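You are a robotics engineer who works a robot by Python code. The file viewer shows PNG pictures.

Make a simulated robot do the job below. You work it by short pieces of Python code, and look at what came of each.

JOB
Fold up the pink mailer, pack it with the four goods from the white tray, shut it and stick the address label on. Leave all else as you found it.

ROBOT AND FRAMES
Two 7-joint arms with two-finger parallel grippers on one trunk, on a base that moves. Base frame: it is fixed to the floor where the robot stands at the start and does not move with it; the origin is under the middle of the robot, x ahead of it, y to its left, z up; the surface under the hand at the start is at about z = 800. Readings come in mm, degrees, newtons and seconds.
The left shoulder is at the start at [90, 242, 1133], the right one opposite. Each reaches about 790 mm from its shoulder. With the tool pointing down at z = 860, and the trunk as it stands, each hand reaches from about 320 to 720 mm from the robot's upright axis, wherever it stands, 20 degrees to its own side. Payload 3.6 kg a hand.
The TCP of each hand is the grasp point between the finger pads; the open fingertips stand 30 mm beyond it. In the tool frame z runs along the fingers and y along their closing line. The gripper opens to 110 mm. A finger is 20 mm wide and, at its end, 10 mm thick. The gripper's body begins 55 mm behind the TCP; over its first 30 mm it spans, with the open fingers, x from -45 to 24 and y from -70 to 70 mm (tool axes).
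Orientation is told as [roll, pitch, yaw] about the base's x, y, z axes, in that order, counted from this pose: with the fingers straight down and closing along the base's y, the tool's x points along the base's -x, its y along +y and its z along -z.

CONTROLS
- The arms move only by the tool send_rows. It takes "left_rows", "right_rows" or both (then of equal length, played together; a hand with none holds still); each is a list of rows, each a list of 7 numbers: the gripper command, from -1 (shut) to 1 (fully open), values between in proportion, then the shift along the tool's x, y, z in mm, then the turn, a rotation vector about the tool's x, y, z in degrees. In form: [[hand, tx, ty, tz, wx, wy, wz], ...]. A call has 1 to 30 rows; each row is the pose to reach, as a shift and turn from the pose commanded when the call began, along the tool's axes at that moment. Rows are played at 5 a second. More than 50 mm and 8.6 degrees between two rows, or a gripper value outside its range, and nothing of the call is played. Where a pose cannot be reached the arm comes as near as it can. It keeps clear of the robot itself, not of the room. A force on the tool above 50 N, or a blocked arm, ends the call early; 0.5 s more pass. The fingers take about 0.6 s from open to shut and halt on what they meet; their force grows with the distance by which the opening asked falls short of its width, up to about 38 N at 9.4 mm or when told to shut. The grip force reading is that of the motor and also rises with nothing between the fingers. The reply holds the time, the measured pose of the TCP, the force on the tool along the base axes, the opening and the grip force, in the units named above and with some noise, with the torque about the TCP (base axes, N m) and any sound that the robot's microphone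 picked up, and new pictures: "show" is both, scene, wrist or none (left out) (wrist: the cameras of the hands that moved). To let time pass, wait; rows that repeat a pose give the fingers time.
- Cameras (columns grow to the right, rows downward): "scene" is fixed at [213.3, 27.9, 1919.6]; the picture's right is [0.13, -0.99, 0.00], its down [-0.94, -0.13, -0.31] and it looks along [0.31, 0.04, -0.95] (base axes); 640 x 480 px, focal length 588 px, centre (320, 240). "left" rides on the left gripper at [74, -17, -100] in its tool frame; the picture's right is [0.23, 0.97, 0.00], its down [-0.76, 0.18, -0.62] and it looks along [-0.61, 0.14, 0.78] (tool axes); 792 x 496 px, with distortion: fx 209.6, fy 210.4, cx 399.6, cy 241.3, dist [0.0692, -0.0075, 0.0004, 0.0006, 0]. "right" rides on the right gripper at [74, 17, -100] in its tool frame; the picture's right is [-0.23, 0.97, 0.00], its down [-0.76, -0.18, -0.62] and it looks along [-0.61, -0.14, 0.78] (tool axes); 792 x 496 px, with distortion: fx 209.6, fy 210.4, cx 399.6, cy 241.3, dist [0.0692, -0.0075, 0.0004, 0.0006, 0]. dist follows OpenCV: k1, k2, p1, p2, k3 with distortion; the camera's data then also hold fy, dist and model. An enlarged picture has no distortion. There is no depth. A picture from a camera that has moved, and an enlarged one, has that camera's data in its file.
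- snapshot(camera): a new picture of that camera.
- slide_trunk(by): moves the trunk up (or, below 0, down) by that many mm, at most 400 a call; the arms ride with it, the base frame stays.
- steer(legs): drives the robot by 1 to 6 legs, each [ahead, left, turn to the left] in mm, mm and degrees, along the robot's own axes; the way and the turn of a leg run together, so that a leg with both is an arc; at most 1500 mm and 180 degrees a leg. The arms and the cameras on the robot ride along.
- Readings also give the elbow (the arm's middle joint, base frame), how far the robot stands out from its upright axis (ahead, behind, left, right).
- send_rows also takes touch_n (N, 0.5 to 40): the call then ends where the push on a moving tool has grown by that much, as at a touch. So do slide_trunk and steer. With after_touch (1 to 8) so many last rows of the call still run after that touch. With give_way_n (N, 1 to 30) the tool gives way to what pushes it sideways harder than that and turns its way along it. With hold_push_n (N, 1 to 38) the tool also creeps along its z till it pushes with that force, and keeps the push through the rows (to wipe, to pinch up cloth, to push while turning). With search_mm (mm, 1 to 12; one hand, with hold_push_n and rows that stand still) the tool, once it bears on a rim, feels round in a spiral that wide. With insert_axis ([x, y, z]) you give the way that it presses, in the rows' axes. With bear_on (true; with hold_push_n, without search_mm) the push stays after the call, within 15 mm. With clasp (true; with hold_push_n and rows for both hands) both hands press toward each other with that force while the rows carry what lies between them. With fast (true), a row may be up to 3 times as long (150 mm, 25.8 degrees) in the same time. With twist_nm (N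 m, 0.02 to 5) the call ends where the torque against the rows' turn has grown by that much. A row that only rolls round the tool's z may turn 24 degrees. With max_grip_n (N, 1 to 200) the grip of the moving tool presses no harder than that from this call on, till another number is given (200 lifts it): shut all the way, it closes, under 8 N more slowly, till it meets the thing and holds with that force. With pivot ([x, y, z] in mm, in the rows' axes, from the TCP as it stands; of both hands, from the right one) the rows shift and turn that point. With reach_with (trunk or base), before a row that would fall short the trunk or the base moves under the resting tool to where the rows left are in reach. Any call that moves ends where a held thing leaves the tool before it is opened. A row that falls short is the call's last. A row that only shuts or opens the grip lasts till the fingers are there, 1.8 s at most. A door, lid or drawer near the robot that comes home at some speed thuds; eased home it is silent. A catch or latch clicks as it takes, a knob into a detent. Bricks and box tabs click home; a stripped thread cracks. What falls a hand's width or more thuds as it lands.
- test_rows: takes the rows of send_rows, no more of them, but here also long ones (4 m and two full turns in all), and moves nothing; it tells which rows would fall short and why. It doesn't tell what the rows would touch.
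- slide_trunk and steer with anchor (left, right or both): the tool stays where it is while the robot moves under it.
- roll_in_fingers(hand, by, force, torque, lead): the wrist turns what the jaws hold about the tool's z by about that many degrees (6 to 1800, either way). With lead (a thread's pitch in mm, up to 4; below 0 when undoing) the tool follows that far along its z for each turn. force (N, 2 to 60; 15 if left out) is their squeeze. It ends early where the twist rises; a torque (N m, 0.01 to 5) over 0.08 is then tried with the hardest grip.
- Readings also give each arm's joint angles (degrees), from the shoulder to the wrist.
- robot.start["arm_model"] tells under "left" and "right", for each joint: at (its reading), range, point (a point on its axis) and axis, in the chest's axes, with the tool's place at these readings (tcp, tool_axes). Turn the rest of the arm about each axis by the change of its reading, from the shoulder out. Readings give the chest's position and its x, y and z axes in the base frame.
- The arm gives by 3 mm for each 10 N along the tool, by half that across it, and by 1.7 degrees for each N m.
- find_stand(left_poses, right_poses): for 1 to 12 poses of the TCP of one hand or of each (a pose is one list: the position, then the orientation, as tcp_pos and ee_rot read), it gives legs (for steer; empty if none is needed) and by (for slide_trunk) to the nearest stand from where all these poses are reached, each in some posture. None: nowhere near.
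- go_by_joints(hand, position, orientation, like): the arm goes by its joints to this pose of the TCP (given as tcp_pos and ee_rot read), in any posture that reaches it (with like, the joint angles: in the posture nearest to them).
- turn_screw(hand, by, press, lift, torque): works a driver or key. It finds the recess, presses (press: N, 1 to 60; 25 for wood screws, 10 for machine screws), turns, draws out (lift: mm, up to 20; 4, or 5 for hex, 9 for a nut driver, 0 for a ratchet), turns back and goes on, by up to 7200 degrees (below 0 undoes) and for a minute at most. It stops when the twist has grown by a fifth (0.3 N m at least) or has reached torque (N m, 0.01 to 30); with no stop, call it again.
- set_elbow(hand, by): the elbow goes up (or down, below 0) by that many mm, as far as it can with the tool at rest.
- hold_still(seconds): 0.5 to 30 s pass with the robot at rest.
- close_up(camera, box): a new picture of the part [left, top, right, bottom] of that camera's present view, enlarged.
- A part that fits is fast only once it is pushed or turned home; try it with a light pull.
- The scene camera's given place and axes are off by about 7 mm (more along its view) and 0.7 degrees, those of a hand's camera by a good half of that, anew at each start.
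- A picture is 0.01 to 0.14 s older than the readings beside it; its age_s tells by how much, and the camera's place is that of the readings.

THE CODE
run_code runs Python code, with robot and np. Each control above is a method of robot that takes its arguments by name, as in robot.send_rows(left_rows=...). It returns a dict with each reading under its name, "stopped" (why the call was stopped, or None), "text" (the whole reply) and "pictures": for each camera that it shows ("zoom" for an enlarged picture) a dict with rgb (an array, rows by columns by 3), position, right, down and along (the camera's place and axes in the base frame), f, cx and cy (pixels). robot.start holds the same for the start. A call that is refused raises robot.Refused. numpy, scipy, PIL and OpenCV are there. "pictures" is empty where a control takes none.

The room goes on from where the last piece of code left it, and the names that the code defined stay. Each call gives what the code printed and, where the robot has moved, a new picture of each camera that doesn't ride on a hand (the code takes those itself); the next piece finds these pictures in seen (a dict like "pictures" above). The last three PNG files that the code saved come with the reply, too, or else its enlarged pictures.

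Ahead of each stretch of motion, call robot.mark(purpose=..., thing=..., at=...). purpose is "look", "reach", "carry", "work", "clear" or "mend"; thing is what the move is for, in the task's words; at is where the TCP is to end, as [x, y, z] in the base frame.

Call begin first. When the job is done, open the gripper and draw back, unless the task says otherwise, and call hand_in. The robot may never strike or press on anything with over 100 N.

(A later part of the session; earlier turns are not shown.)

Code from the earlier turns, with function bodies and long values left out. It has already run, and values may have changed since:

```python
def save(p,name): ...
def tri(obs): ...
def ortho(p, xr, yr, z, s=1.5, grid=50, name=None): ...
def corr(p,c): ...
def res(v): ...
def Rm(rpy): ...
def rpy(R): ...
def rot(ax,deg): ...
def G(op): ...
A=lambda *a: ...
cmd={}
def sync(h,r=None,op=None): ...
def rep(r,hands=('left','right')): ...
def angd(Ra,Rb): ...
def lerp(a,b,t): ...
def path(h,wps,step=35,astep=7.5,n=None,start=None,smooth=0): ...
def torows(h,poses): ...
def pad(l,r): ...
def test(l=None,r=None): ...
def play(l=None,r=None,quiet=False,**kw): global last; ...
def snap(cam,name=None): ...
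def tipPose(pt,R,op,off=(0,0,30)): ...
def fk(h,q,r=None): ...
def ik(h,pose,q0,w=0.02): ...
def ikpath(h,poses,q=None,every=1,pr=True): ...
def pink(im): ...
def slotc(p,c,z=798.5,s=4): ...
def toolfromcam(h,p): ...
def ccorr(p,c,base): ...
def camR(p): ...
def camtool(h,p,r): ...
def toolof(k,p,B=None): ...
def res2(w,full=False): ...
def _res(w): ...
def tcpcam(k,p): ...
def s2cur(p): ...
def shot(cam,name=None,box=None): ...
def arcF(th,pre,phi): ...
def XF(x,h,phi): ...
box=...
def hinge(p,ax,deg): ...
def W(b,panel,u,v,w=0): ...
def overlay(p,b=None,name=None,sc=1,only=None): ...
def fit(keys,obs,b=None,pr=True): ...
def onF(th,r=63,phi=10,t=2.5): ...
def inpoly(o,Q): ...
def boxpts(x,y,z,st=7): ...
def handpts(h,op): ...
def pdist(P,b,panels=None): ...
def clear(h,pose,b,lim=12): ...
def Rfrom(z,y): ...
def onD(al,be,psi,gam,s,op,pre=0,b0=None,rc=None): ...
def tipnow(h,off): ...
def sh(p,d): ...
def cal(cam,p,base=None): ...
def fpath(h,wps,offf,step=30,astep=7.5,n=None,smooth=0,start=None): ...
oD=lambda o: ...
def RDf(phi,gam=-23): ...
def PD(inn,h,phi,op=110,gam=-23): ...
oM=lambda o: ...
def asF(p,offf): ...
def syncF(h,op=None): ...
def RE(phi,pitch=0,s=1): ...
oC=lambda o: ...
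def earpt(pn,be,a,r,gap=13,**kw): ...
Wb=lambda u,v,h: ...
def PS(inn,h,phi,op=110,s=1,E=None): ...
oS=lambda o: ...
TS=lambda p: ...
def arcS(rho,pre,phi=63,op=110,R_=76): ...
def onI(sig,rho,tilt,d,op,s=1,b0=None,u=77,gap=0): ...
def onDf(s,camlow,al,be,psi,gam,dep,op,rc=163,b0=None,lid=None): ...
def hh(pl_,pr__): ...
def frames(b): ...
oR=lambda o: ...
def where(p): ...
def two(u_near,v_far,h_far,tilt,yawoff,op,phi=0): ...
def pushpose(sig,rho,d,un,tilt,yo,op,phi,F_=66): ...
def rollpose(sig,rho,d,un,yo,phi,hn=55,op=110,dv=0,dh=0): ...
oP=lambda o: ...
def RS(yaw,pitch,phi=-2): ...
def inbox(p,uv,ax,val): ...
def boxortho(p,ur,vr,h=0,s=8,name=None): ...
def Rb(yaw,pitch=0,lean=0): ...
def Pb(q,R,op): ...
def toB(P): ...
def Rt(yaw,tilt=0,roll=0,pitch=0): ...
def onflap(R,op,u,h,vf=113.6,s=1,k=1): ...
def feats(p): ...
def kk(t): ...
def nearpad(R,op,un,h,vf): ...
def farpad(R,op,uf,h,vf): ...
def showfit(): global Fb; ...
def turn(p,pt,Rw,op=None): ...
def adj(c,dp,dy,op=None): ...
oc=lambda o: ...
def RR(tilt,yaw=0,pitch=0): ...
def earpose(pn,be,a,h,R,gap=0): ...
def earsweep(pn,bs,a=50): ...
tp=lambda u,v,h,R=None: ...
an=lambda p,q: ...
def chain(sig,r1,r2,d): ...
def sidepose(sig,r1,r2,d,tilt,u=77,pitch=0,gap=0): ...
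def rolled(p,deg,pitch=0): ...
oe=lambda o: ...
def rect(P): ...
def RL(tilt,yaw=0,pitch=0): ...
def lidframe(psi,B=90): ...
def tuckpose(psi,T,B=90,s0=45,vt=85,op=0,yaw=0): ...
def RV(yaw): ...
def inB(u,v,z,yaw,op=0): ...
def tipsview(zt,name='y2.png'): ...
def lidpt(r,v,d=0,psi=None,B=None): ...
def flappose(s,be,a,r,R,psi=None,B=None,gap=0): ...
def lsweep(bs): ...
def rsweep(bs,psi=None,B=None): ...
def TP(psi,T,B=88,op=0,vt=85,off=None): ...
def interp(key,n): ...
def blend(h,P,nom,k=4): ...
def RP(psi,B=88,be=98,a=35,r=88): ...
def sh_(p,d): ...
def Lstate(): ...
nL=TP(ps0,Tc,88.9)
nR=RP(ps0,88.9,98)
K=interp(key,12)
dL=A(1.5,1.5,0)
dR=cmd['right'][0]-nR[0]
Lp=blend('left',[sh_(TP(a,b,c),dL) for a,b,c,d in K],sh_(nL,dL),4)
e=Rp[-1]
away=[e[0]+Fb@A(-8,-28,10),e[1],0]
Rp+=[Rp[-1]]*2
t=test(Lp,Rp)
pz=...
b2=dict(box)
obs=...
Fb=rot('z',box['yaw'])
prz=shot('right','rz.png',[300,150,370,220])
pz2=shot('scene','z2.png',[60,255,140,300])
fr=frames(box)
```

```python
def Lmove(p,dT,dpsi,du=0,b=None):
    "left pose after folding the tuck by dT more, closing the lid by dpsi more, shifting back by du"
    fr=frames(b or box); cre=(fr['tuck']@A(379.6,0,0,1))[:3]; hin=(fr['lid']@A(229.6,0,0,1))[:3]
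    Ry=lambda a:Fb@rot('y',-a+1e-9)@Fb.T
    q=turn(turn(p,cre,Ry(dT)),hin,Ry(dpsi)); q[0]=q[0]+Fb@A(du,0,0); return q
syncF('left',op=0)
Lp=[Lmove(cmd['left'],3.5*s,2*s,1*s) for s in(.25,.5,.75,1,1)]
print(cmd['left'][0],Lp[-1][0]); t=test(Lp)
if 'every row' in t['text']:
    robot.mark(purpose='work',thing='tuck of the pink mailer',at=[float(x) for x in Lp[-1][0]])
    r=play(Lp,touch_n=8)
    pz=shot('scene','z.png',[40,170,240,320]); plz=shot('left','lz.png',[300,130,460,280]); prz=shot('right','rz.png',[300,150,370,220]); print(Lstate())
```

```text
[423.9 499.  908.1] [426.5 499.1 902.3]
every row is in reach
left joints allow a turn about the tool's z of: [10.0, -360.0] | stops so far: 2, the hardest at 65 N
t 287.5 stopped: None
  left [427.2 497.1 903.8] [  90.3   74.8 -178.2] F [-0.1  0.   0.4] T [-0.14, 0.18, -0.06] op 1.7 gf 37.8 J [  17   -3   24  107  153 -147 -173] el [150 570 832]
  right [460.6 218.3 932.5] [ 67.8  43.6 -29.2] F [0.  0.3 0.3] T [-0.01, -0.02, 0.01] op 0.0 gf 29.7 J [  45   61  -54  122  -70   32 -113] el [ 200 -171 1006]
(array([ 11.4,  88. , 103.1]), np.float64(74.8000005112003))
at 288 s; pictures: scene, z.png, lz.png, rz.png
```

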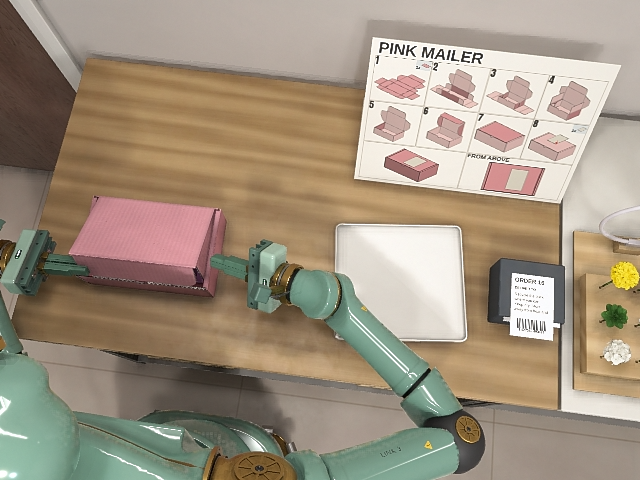

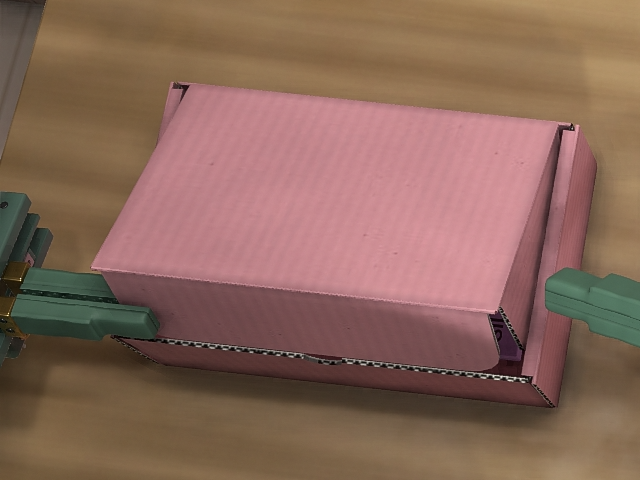

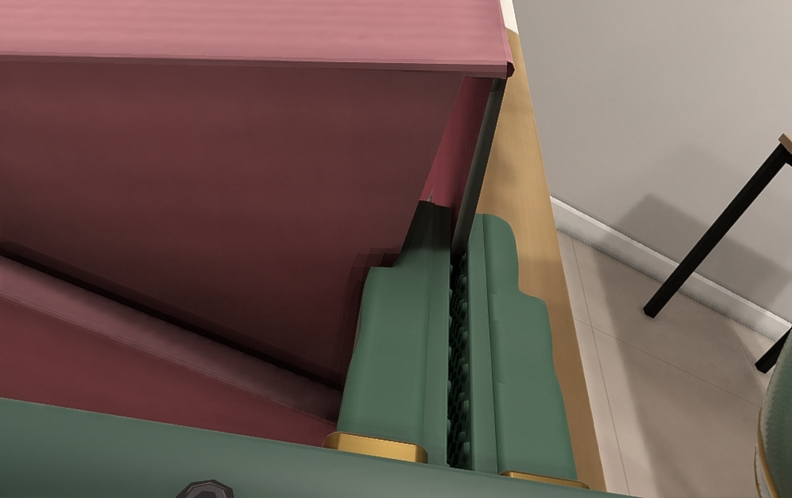

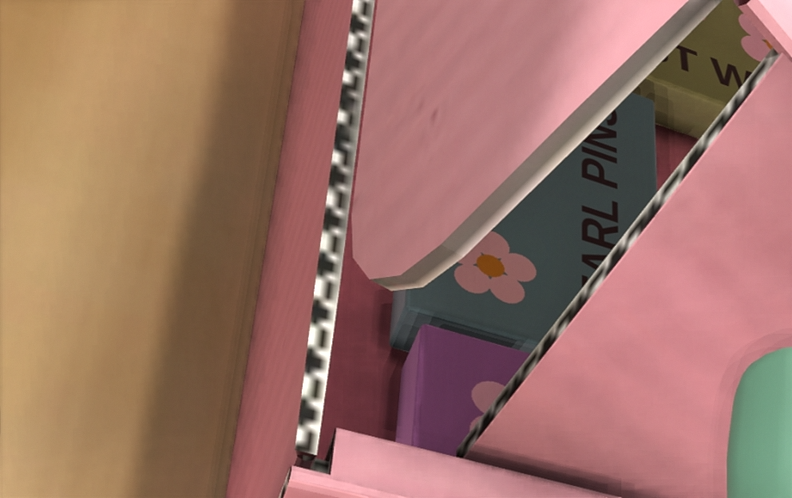

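```python
box.update(x=421.5,lid=62.3,tuck=100.6)
syncF('left',op=0)
Lp=[Lmove(cmd['left'],2.2*s,1*s,0.5*s) for s in(.33,.67,1,1,1)]
t=test(Lp)
if 'every row' in t['text']:
    r=play(Lp,touch_n=8)
    pz=shot('scene','z.png',[40,170,240,320]); plz=shot('left','lz.png',[300,130,460,280]); prz=shot('right','rz.png',[300,150,370,220]); print(Lstate())
```

```text
every row is in reach
left joints allow a turn about the tool's z of: [0.0, -360.0] | stops so far: 2, the hardest at 65 N
t 288.7 stopped: None
  left [428.2 496.9 901.7] [  90.5   78.2 -177.8] F [-1.1 -0.8  0.4] T [-0.1, 0.22, -0.08] op 1.7 gf 38.6 J [  18   -5   26  107  155 -152 -173] el [155 559 834]
  right [460.6 218.3 932.4] [ 67.8  43.6 -29.2] F [-0.7  0.3 -0.5] T [-0.01, -0.03, 0.0] op 0.0 gf 29.8 J [  45   61  -54  122  -70   32 -113] el [ 200 -171 1006]
   left_mean force [-0.73, 0.41, 0.24]
   right_mean force [0.04, -0.46, -0.3]
(array([ 10.4,  87.8, 101.1]), np.float64(78.20025863614309))
at 289 s; pictures: scene, z.png, lz.png, rz.png
```

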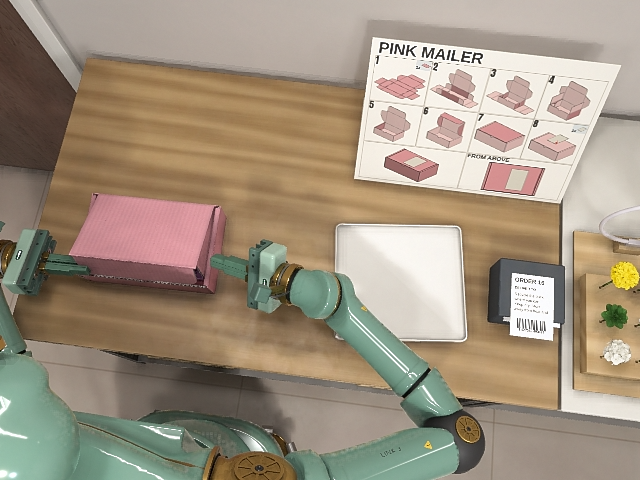

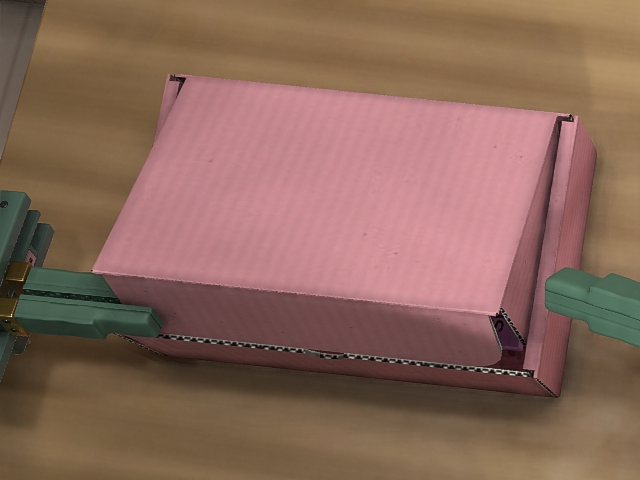

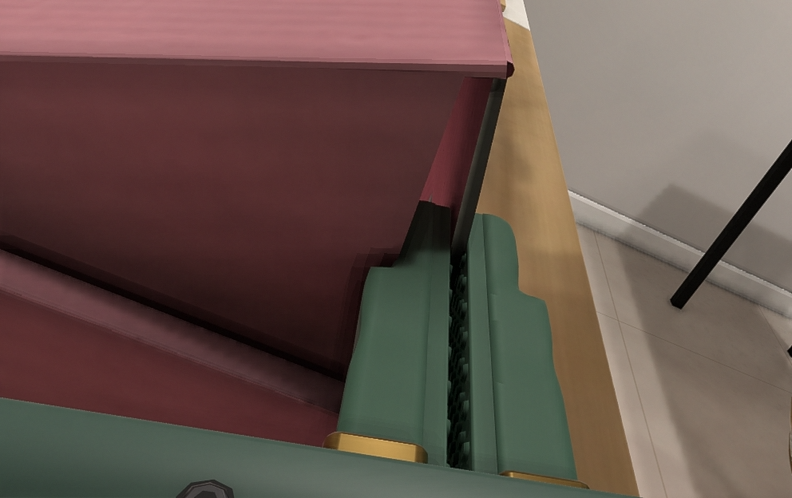

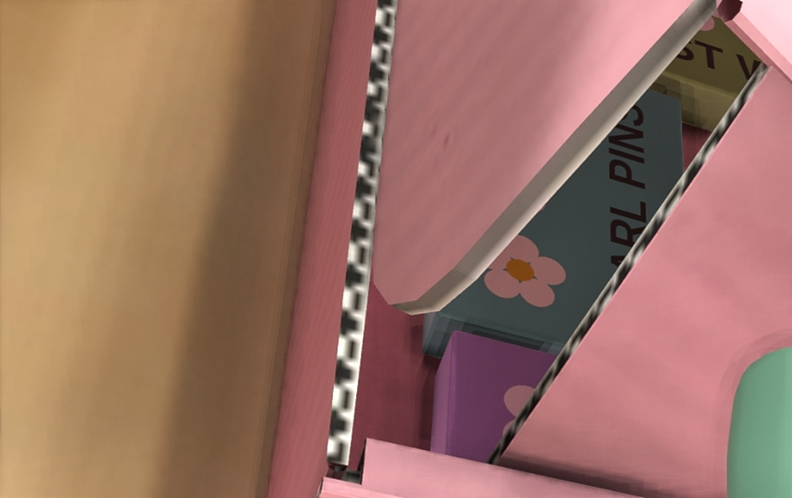

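```python
c=cmd['left']
Lp=[[c[0]+Fb@A(du,0,dz),c[1],0] for du,dz in((1.5,-.5),(2.5,-2),(3.5,-3.5),(4.5,-5),(5,-6.5),(5,-7.5),(5,-7.5))]
t=test(Lp)
if 'every row' in t['text']:
    r=play(Lp,touch_n=4)
    pz=shot('scene','z.png',[40,170,240,320]); plz=shot('left','lz.png',[300,130,460,280]); prz=shot('right','rz.png',[300,150,370,220]); print(Lstate())
```

```text
every row is in reach
left joints allow a turn about the tool's z of: [0.0, -360.0] | stops so far: 2, the hardest at 65 N | stopped in row 4 (left hand): the force on the tool changed by as much as was asked; the commanded pose now lies on the row's line, as far along as the tool got
t 290.1 stopped: stopped in row 4 (left hand): the force on the tool changed by as much as was asked; the commanded pose now lies on the row's line, as far along as the tool got
  left [429.3 497.3 901. ] [  90.7   78.2 -177.8] F [-0.9 -1.1  0.4] T [-0.04, 0.16, -0.03] op 1.7 gf 38.0 J [  19   -5   26  106  156 -152 -172] el [154 559 831]
  right [459.2 218.6 932.4] [ 67.8  43.6 -29.2] F [-0.4 -0.6 -0.1] T [0.01, 0.0, -0.04] op 0.0 gf 29.9 J [  46   61  -54  122  -70   32 -113] el [ 202 -170 1008]
(array([ 11.4,  88.2, 100.4]), np.float64(78.20025863614309))
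at 290 s; pictures: scene, z.png, lz.png, rz.png
```

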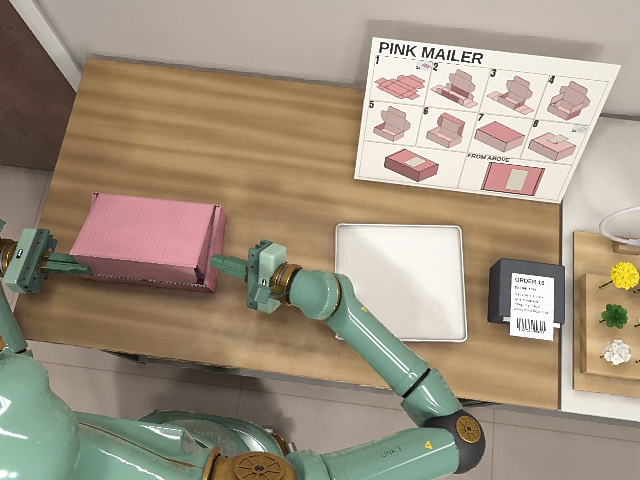

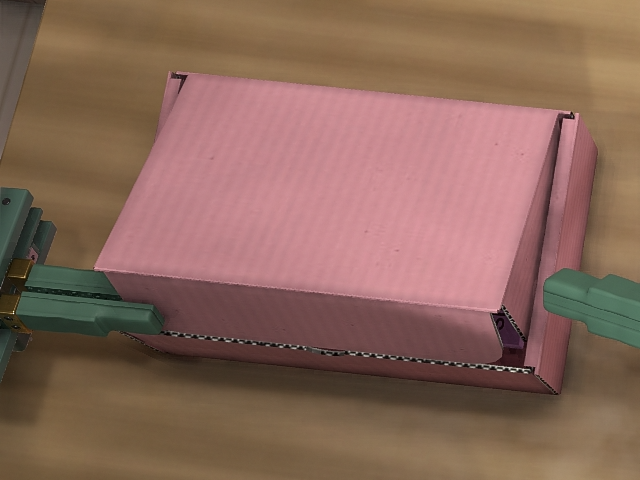

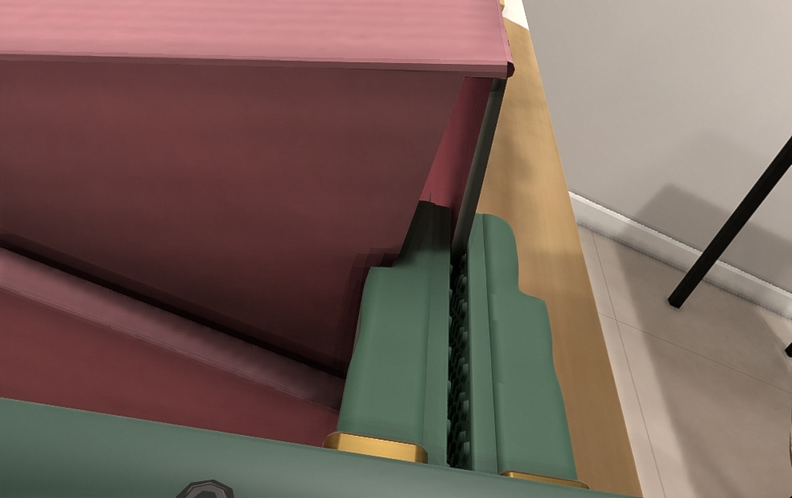

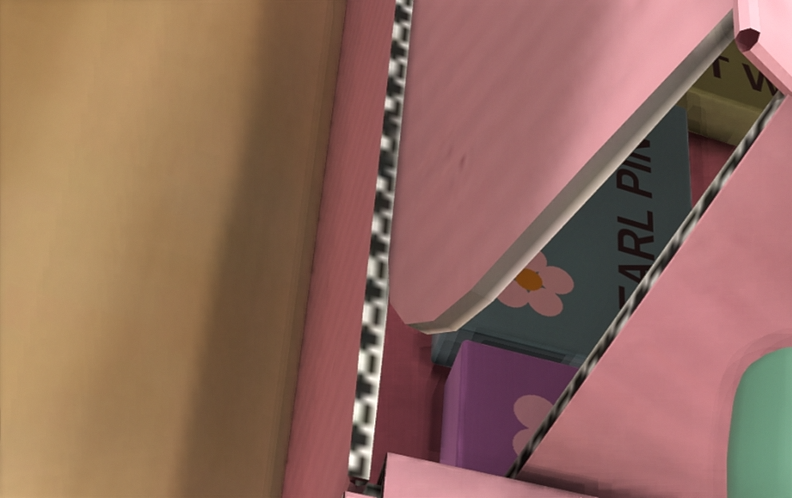

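```python
b2=dict(box); b2.update(pitch=-1.5,lid=64,tuck=101)
obs=[(pz,(531,371),'F',-75.3,-117.5),(pz,(560,394),'base',-1,-122.3,-1.35),(pz,(172,353),'base',-1,122.3,-1.35),(pz,(597,149),'base',155.3,-122.3,-1.35),
(pz,(96,268),'lid',379.6,110),(pz,(502,310),'lid',379.6,-110),(pz,(573,114),'B',229.6,-117.5),(pz,(173,74),'B',229.6,117.5),(pz,(200,335),'F',(-75.3,100),(-75.3,20))]
fit(['x','y','yaw','B','lid','pitch'],obs,b2)
pz2=shot('scene','z2.png',[70,255,130,300]); pz3=shot('scene','z3.png',[160,262,220,307]); prz=shot('right','rz.png',[305,50,385,170])
```

```text
{'x': 430.4, 'y': 377.2, 'yaw': 1.8, 'B': 90.4, 'lid': 62.4, 'pitch': -3.4} max res 2.9
at 290 s; pictures: z2.png, z3.png, rz.png
```

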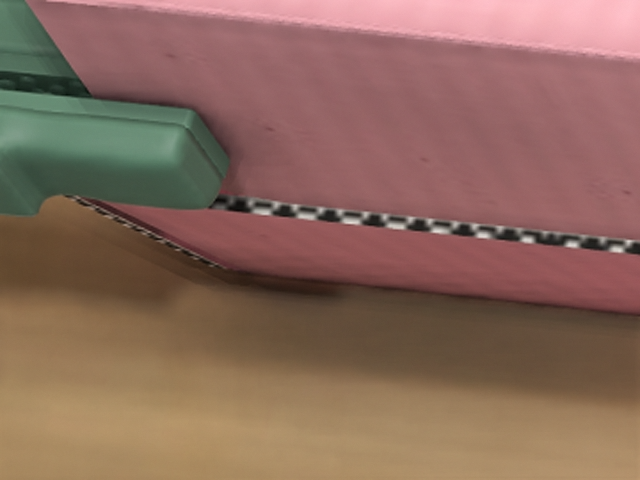

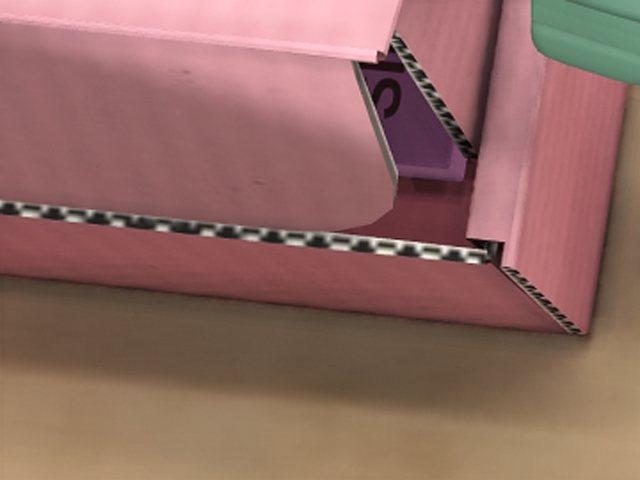

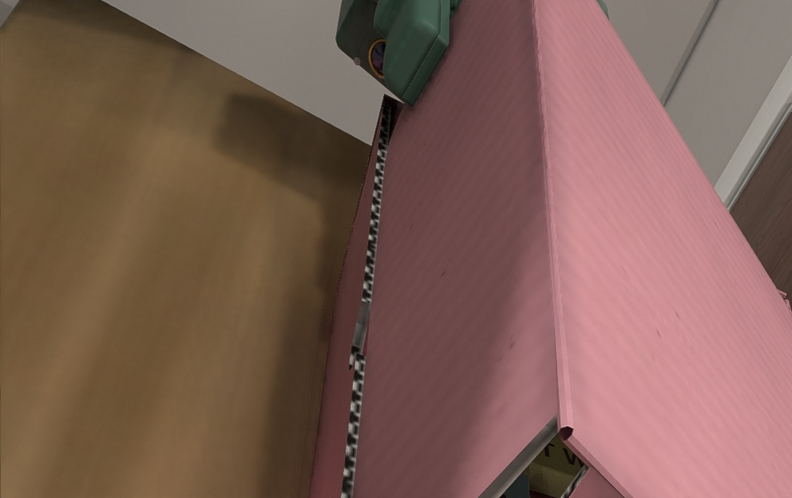

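```python
box.update(b2); Fb=rot('z',box['yaw']); c=cmd['left']
Lp=[[c[0]+Fb@A(du,0,dz),c[1],0] for du,dz in((2,-1),(4,-2),(6,-3),(8,-4.5),(9.5,-6),(10.5,-7.5),(11,-9),(11,-9),(11,-9))]
t=test(Lp)
if 'every row' in t['text']:
    r=play(Lp,touch_n=14)
    pz=shot('scene','z.png',[40,170,240,320]); plz=shot('left','lz.png',[300,130,460,280]); prz=shot('right','rz.png',[300,130,400,230]); print(Lstate())
```

```text
every row is in reach
left joints allow a turn about the tool's z of: [0.0, -360.0] | stops so far: 2, the hardest at 65 N
t 292.1 stopped: None
  left [440.6 499.9 892.8] [  89.9   78.3 -178.4] F [-0.9 -1.   0.1] T [-0.23, 0.08, -0.17] op 1.7 gf 37.8 J [  20   -5   26  103  156 -155 -173] el [165 558 836]
  right [459.1 218.6 932.4] [ 67.8  43.6 -29.2] F [ 0.3 -0.3 -0.4] T [0.02, 0.02, -0.02] op 0.0 gf 28.9 J [  46   61  -54  122  -70   32 -113] el [ 202 -170 1008]
   left_mean force [-1.12, -0.07, 1.51]
   right_mean force [-0.14, 0.14, 0.07]
(array([14. , 91.4, 92.1]), np.float64(78.30006996111061))
at 292 s; pictures: scene, z.png, lz.png, rz.png
```

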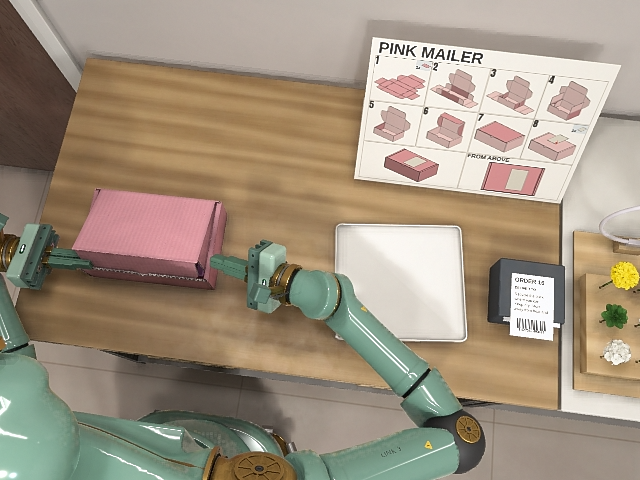

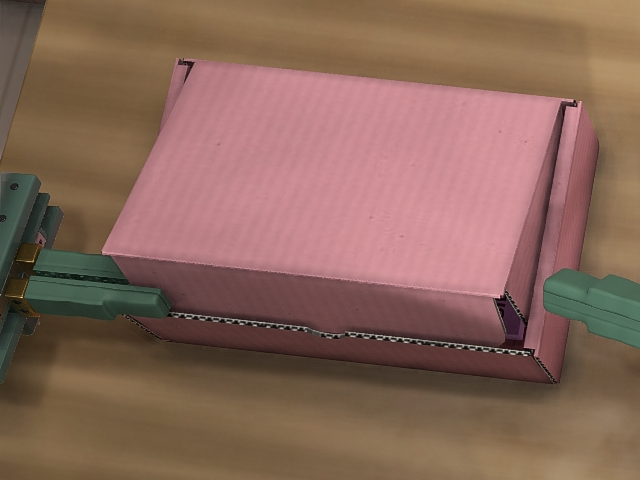

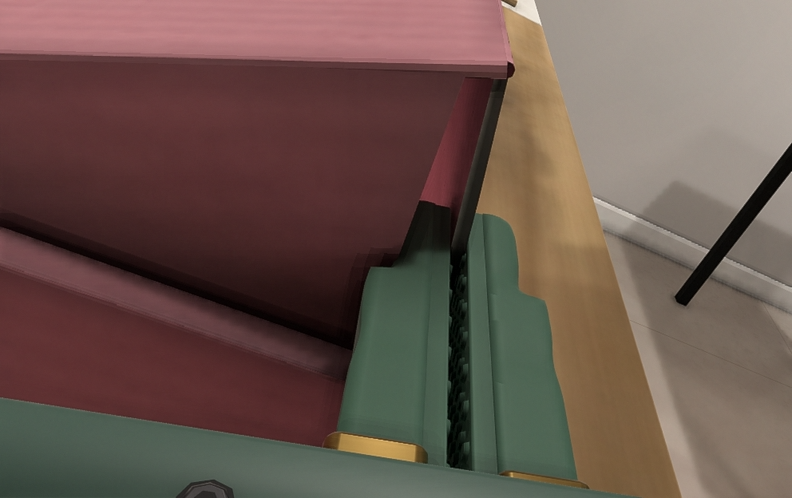

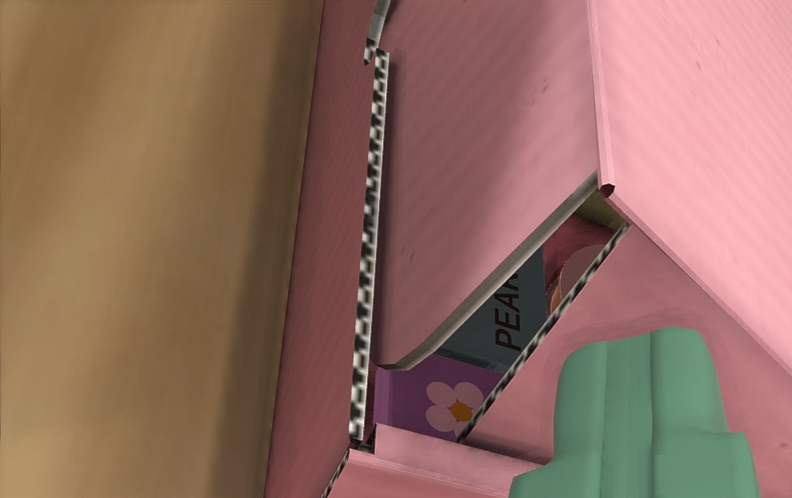

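```python
b2=dict(box); b2.update(pitch=-0.5,lid=66,tuck=101)
obs=[(pz,(531,352),'F',-75.3,-117.5),(pz,(559,383),'base',-1,-122.3,-1.35),(pz,(167,341),'base',-1,122.3,-1.35),(pz,(599,141),'base',155.3,-122.3,-1.35),
(pz,(104,252),'lid',379.6,110),(pz,(505,294),'lid',379.6,-110),(pz,(577,102),'B',229.6,-117.5),(pz,(181,60),'B',229.6,117.5),(pz,(200,317),'F',(-75.3,100),(-75.3,20))]
fit(['x','y','yaw','B','lid','pitch'],obs,b2)
overlay(pz,b2,'o.png',only=['base','F','B','lid','tuck','rL','rR'])
box.update(b2); Fb=rot('z',box['yaw'])
def lidW(r,v,up=0,b=None): return (frames(b or box)['lid']@A(229.6+r,v,-up,1))[:3]
print(lidW(125,-10),lidW(125,-10,10),lidW(150,0),lidW(0,0),toB(tipnow('right',A(0,0,31))),toB(tipnow('left',A(0,0,31))))
```

```text
{'x': 437.5, 'y': 379.3, 'yaw': 1.6, 'B': 90.3, 'lid': 65.8, 'pitch': -0.5} max res 2.0
[476.4 370.4 927.1] [480.4 370.5 936.3] [453.2 379.8 937.1] [590.7 383.6 877.3] [  24.9 -132.5  123.2] [ 6.6 89.4 92.1]
at 292 s; pictures: o.png
```

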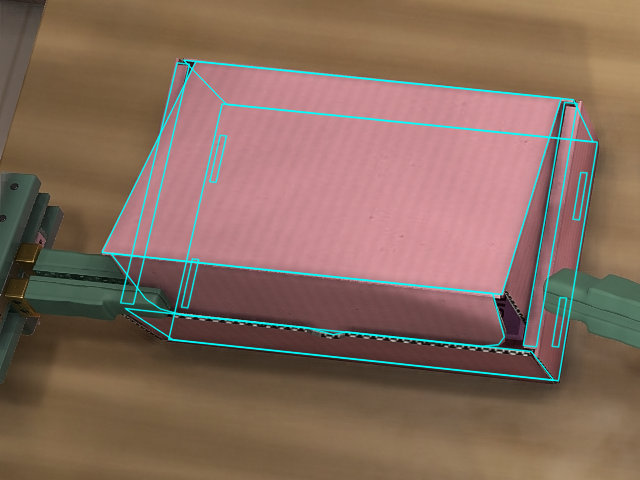

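```python
def onlid(r,v,R,gap=0,b=None,op=0):
    c=lidW(r,v,1.35+gap,b); n=lidW(r,v,1,b)-lidW(r,v,0,b)
    Q=np.array([(x,y,31) for x in(-8.5,8.5) for y in(-8.5,8.5)]); k=np.argmin(Q@R.T@n)
    return tipPose(c,R,op,Q[k])
sync('right',op=0)
Rr=RR(35,0,0); tp=lambda o:A(0,0,31)
g=onlid(130,-15,Rr,7); gt=g[0]+Rr@A(0,0,31); print(toB(gt))
Rp=fpath('right',[[Wb(30,-136,152),lerp(cmd['right'],[g[0],Rr,0],.3)[1],0],[Wb(42,-60,156),lerp(cmd['right'],[g[0],Rr,0],.8)[1],0],[gt+A(0,-3,6),Rr,0],[gt,Rr,0]],tp,step=22,astep=7)
print(len(Rp),[toB(p+R@A(0,0,31)) for p,R,o in Rp])
dn=[onlid(130,-15,Rr,x) for x in(4,2,0,-2,-4)]
t=test(r=Rp+dn)
if 'every row' in t['text']:
    robot.mark(purpose='reach',thing='lid of the pink mailer',at=[float(x) for x in dn[2][0]])
    r=play(r=Rp,quiet=True)
    if not r['stopped']: r=play(r=dn,touch_n=2)
    print(cmd['right'][0],dn[2][0])
    pz=shot('scene','z.png',[40,170,240,320]); pr_=snap('right','r.png')
```

```text
[ 45.9  -8.  140.9]
9 [array([  26.5, -134. ,  135.5]), array([  28.1, -135.5,  147.7]), array([  30.6, -123.8,  152.9]), array([  33.6, -104.6,  154. ]), array([ 36.7, -85.3, 155. ]), array([ 39.7, -66.1, 156. ]), array([ 42.1, -45.9, 153.6]), array([ 44.3, -25.2, 149.7]), array([ 45.9,  -8. , 140.9])]
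every row is in reach
right joints allow a turn about the tool's z of: [240.0, -130.0] | stops so far: 2, the hardest at 65 N
right joints allow a turn about the tool's z of: [240.0, -130.0] | stops so far: 2, the hardest at 65 N | stopped in row 5 (right hand): the force on the tool changed by as much as was asked; the commanded pose now lies on the row's line, as far along as the tool got
t 296.7 stopped: stopped in row 5 (right hand): the force on the tool changed by as much as was asked; the commanded pose now lies on the row's line, as far along as the tool got
  left [440.2 499.5 892.8] [  89.9   78.2 -178.4] F [0.5 0.4 0.4] T [-0.05, 0.05, 0.01] op 1.7 gf 38.0 J [  20   -5   26  103  156 -155 -173] el [165 558 835]
  right [479.8 355.3 958.7] [ -0.1  35.1 -88.3] F [0.3 0.6 1.4] T [0.04, -0.01, -0.02] op 0.0 gf 29.8 J [  90   28  -79  108 -112   75  -36] el [ 378  -27 1087]
[479.8 355.3 958.7] [481.3 354.7 960.6]
at 297 s; pictures: scene, z.png, r.png
```

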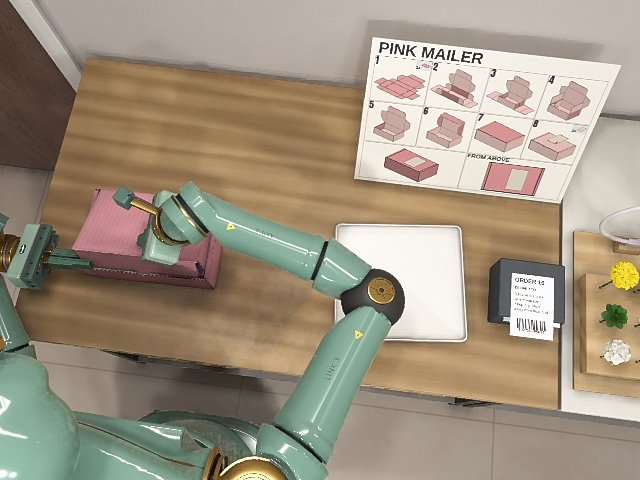

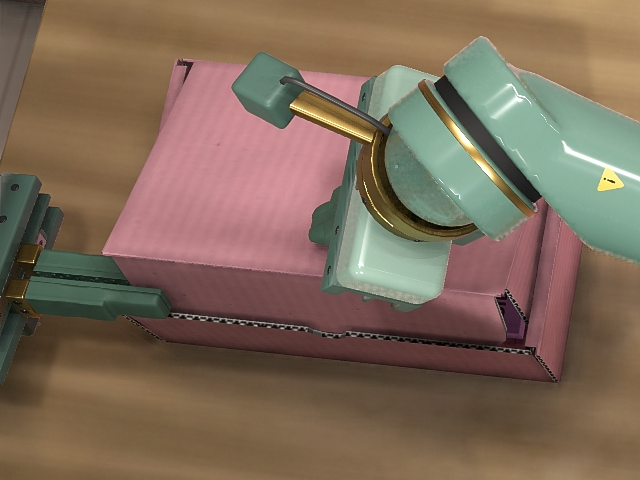

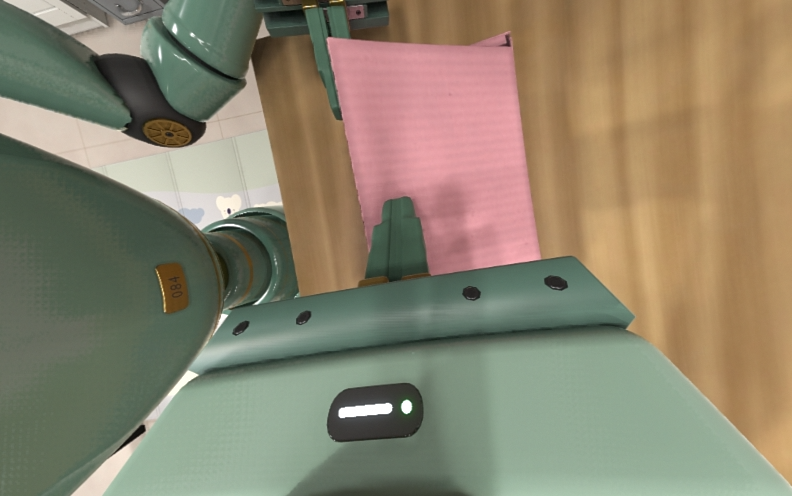

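```python
sync('left',op=0); c=cmd['left']; nO=Fb@A(-.979,0,.203); V=-c[1][:,2]
Lp=[[c[0]+nO*a+V*d+A(0,0,z),c[1],o] for a,d,z,o in((1.2,0,0,0),(2.2,0,0,6.5),(2.2,0,0,6.5),(2.2,5,.3,6.5),(2.2,13,.6,6.5),(2.2,24,1,6.5),(2.2,40,3,6.5),(2.2,62,12,6.5),(2.2,80,28,6.5))]
t=test(Lp)
robot.mark(purpose='clear',thing='tuck of the pink mailer',at=[float(x) for x in Lp[-1][0]])
r=play(Lp)
pz=shot('scene','z.png',[40,150,240,300]); pl=snap('left','l.png'); pr_=snap('right','r.png')
```

```text
left hand would fall short: row 9 (row 9: joint 5, 7 at its end (1 is at the shoulder); short by 9.0 mm and 0.0 degrees; another posture of the arm reaches the last pose; with reach_with the robot looks for a place from which the rows are in reach)
left hand out of reach, approached as far as the arm can: row 9 (row 9: joint 5, 7 at its end (1 is at the shoulder); short by 10.0 mm and 0.0 degrees) | left joints allow a turn about the tool's z of: [0.0, -360.0] | stops so far: 2, the hardest at 65 N
t 299.0 stopped: None
  left [438.8 570.9 917.8] [  89.    77.9 -179. ] F [ 0.6 -0.6 -0.2] T [-0.02, 0.0, 0.03] op 5.7 gf 0.1 J [  21    8   28  100  165 -150 -172] el [166 632 838]
  right [479.9 355.6 958.5] [ -0.1  35.1 -88.3] F [-1.2 -0.2  1.4] T [0.0, -0.01, 0.0] op 0.0 gf 29.9 J [  90   28  -79  108 -112   75  -36] el [ 377  -27 1088]
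at 299 s; pictures: scene, z.png, l.png, r.png
```

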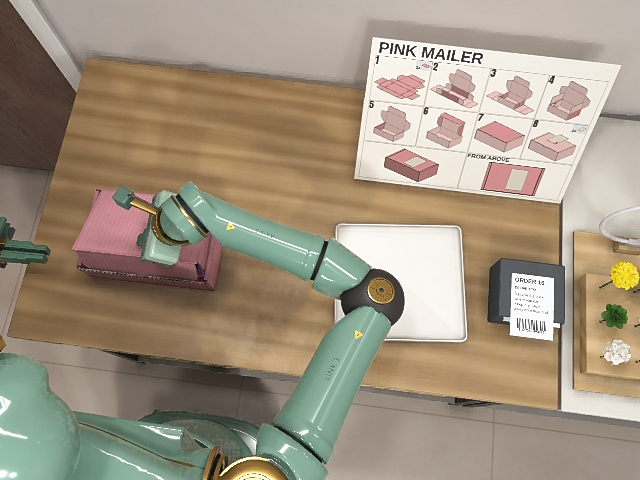

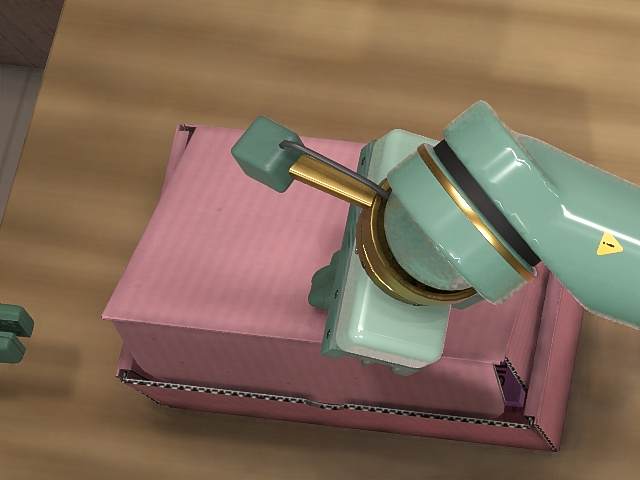

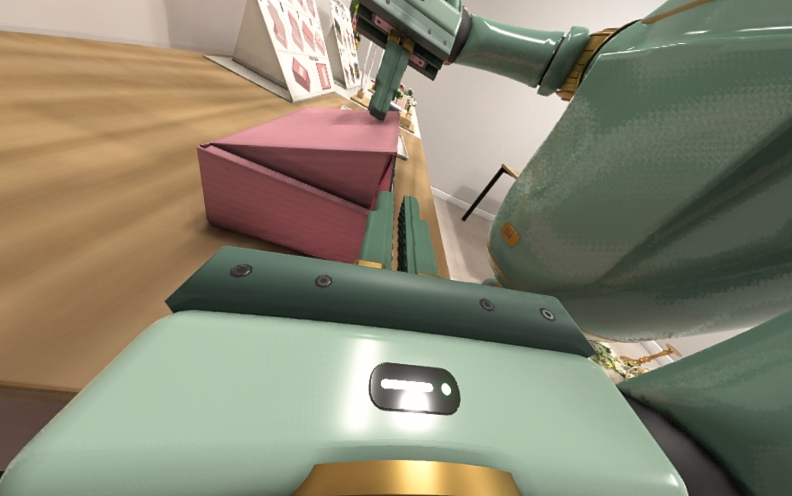

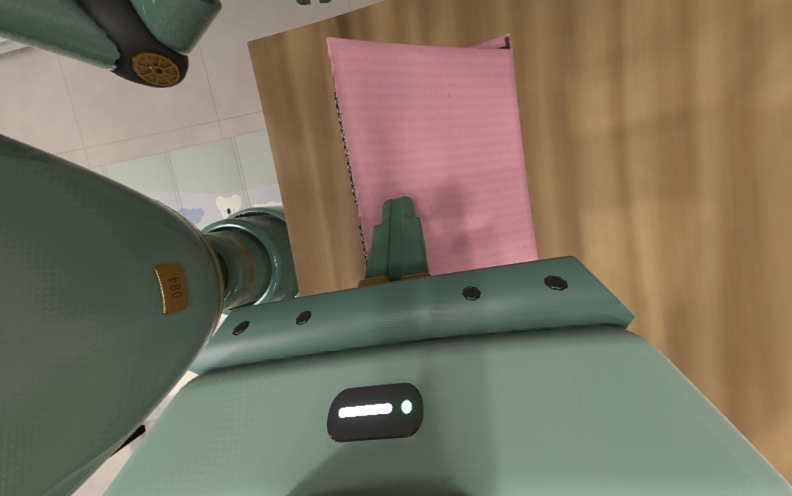

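```python
sync('left',op=6.5); syncF('right',op=0)
box.update(pitch=0,lid=66.4,B=90.2)
def bl(psi): b=dict(box); b['lid']=180-b['B']-psi; return b
d0=cmd['right'][0]-onlid(130,-15,Rr,0,bl(23.4))[0]; print(d0)
Rp=[sh_(onlid(130,-15,Rr,0,bl(x)),d0) for x in(21.5,19.5,17.5,15.5,13.5,11.5,9.5,7.5,5.5,4,2.5,1,0,-1,-2,-2)]
t=test(r=Rp)
if 'every row' in t['text']:
    robot.mark(purpose='work',thing='lid of the pink mailer',at=[float(x) for x in Rp[-1][0]])
    r=play(r=Rp,touch_n=14)
    print(toB(tipnow('right',A(0,0,31))),Rp[-1][0])
    pz=shot('scene','z.png',[40,150,240,300]); pl=shot('left','l.png',[170,60,450,290]); pr_=snap('right','r.png')
```

```text
[-1.7  0.9 -1. ]
every row is in reach
right joints allow a turn about the tool's z of: [240.0, -140.0] | stops so far: 2, the hardest at 65 N
t 302.9 stopped: None
  left [437.  572.1 917. ] [  89.1   77.9 -179. ] F [-0.9  1.2  0.2] T [0.01, -0.02, 0.01] op 5.7 gf 0.1 J [  21    8   28  100  165 -150 -172] el [165 631 842]
  right [452.6 356.2 903.4] [  0.1  35.2 -88.3] F [ 0.  -0.9  5.7] T [0.0, -0.02, -0.01] op 0.0 gf 29.4 J [  83   29  -83  112 -119   70  -31] el [ 364  -35 1055]
[14.5 -5.7 77.4] [452.  354.9 902. ]
at 303 s; pictures: scene, z.png, l.png, r.png
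```

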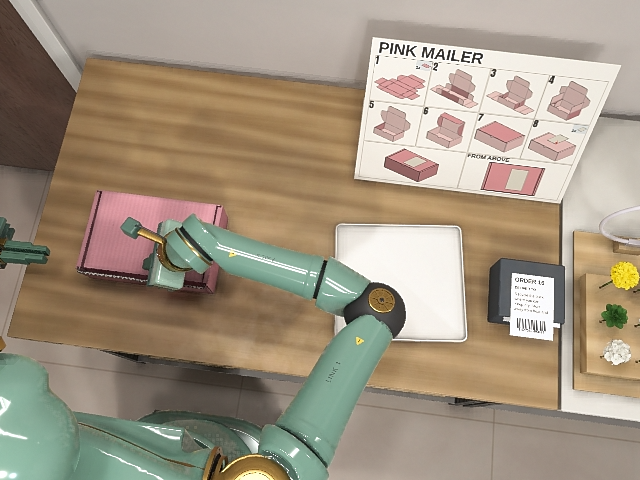

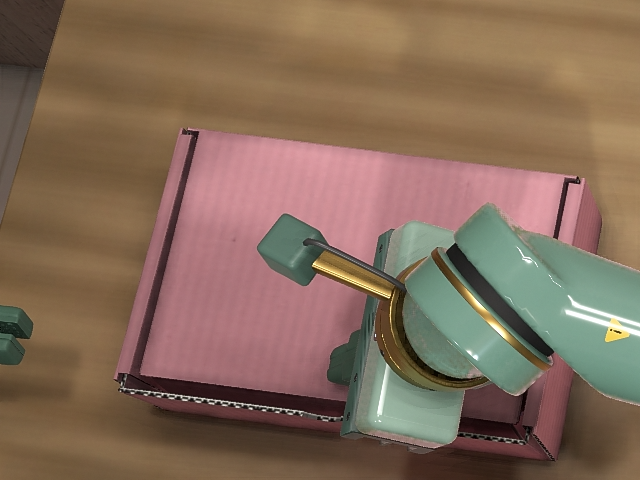

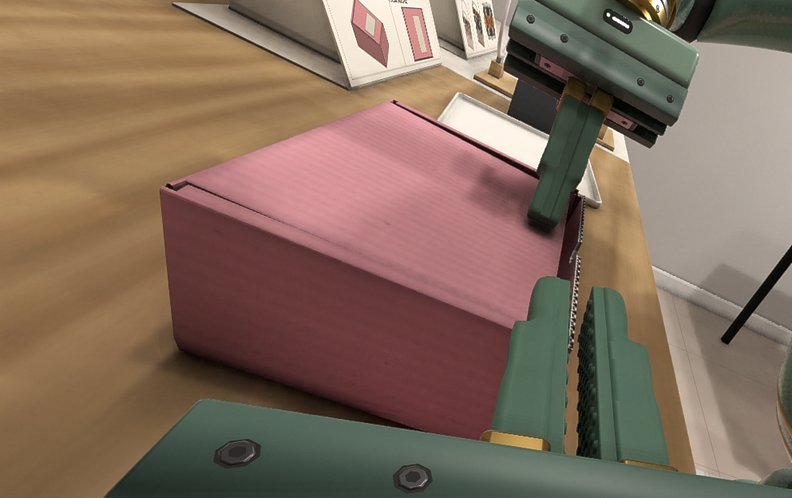

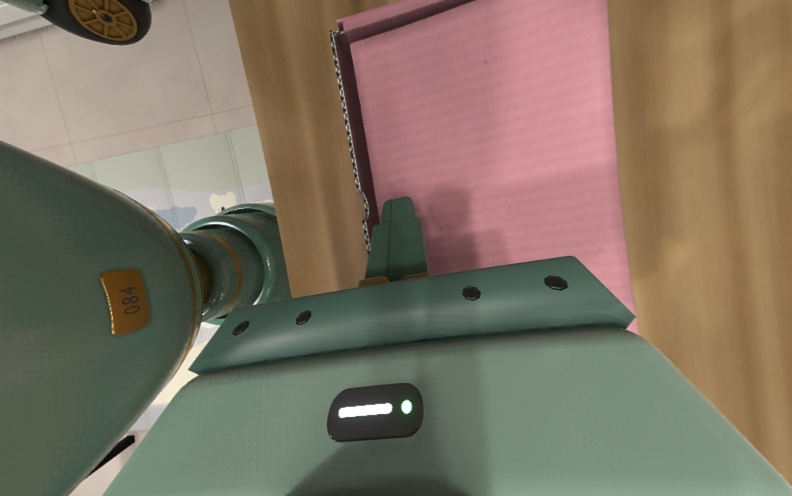

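```python
c=cmd['right']
Rp=[[c[0]+A(0,dy,dz),c[1],0] for dy,dz in((0,-1.5),(0,-1.5),(0,1),(0,5),(0,11),(-3,22),(-10,36))]
robot.mark(purpose='clear',thing='lid of the pink mailer',at=[float(x) for x in Rp[-1][0]])
r=play(r=Rp)
pz=shot('scene','z.png',[40,150,240,300]); pl=shot('left','l.png',[170,60,450,290]); pr_=snap('right','r.png')
```

```text
right joints allow a turn about the tool's z of: [240.0, -140.0] | stops so far: 2, the hardest at 65 N
t 304.7 stopped: None
  left [437.4 572.4 916.8] [  89.2   78.1 -178.9] F [ 0.5 -0.4  0.5] T [0.0, 0.01, -0.01] op 5.7 gf 0.1 J [  21    8   28  100  165 -150 -172] el [165 631 842]
  right [451.7 345.5 937.1] [  0.1  35.2 -88.3] F [-0.7  0.1  0.3] T [0.01, -0.01, 0.0] op 0.0 gf 29.1 J [  87   31  -81  115 -116   73  -31] el [ 364  -42 1073]
at 305 s; pictures: scene, z.png, l.png, r.png
```

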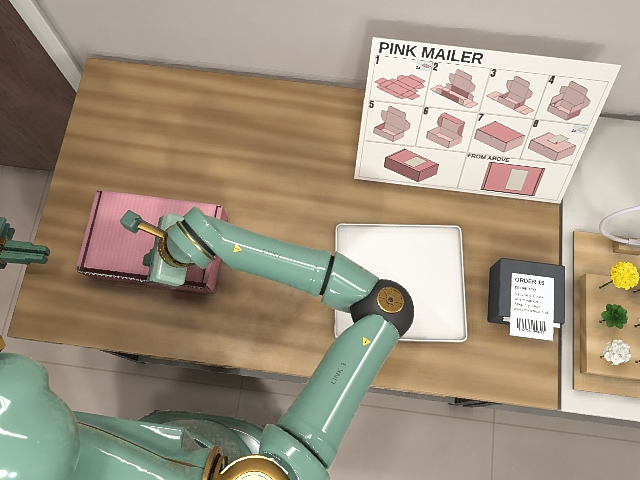

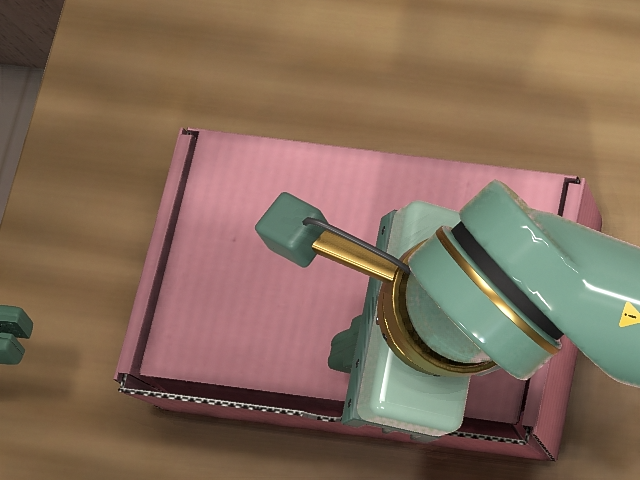

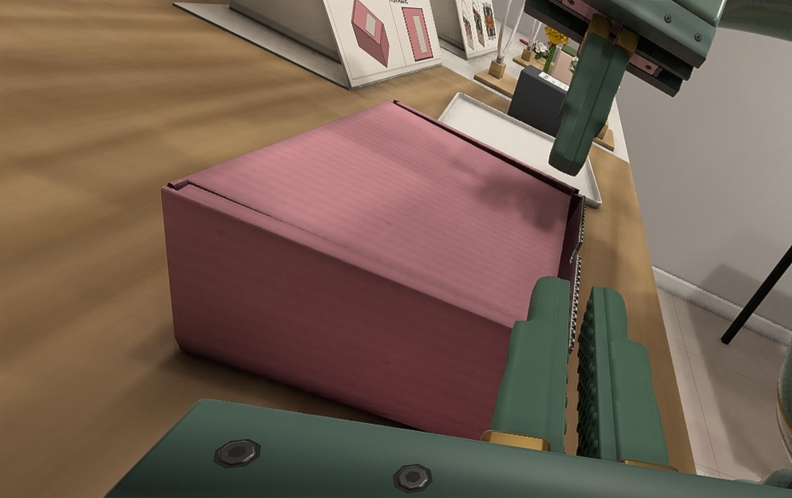

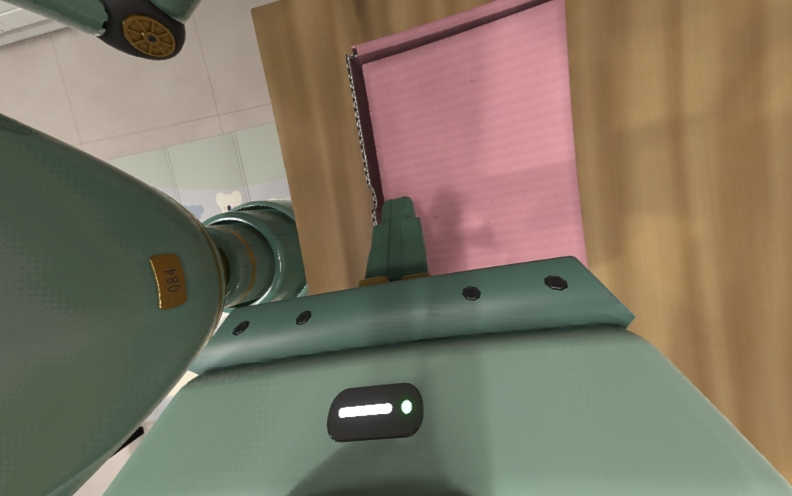

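```python
b2=dict(box); b2.update(lid=91.5,tuck=92,F=87)
obs=[(pz,(120,388),'F',-75.3,117.5),(pz,(527,441),'F',-75.3,-117.5),(pz,(555,460),'base',-1,-122.3,-1.35),(pz,(160,411),'base',-1,122.3,-1.35),(pz,(602,221),'base',155.3,-122.3,-1.35),
(pz,(141,373),'lid',379.6,110),(pz,(519,423),'lid',379.6,-110),(pz,(580,179),'B',229.6,-117.5),(pz,(185,130),'B',229.6,117.5),(pz,(118,377),'base',-1,122.3,76),(pz,(539,432),'base',-1,-122.3,76)]
fit(['x','y','yaw','B','F'],obs,b2)
p1=shot('scene','z1.png',[68,245,118,285]); pdis=shot('scene','z2.png',[470,245,590,350]); pin=shot('scene','z3.png',[365,95,600,205])
```

```text
{'x': 431.5, 'y': 379.8, 'yaw': 0.3, 'B': 90.3, 'F': 85.1} max res 2.2
at 305 s; pictures: z1.png, z2.png, z3.png
```

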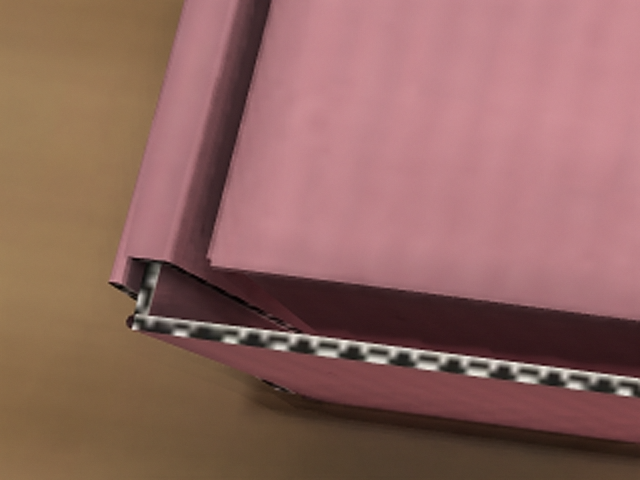

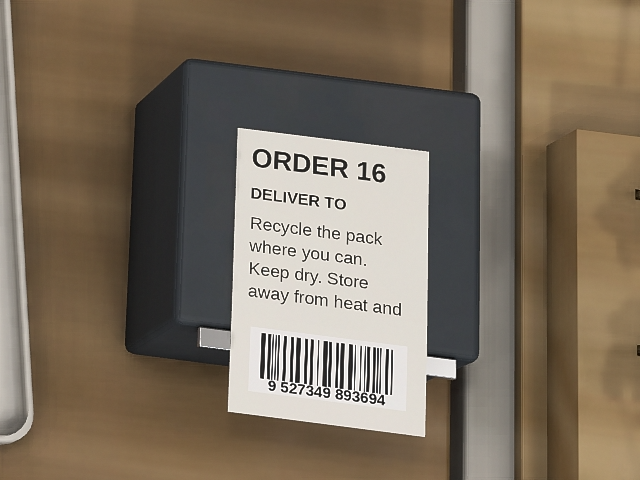

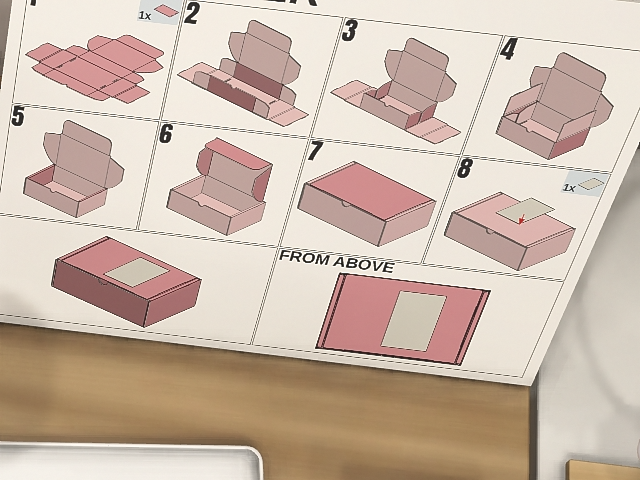

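```python
box.update(b2); Fb=rot('z',box['yaw'])
prz=shot('right',None,[320,30,440,250]); overlay(prz,box,'o.png',only=['F','lid','rL']); save(prz,'rz.png')
print(toB(tipnow('right',A(0,0,31))), toB(prz['position']), prz['rgb'].shape)
```

```text
[ 19.7 -16.5 111.1] [ 35.6 -33.  262.1] (498, 792, 3)
at 305 s; pictures: o.png, rz.png
```

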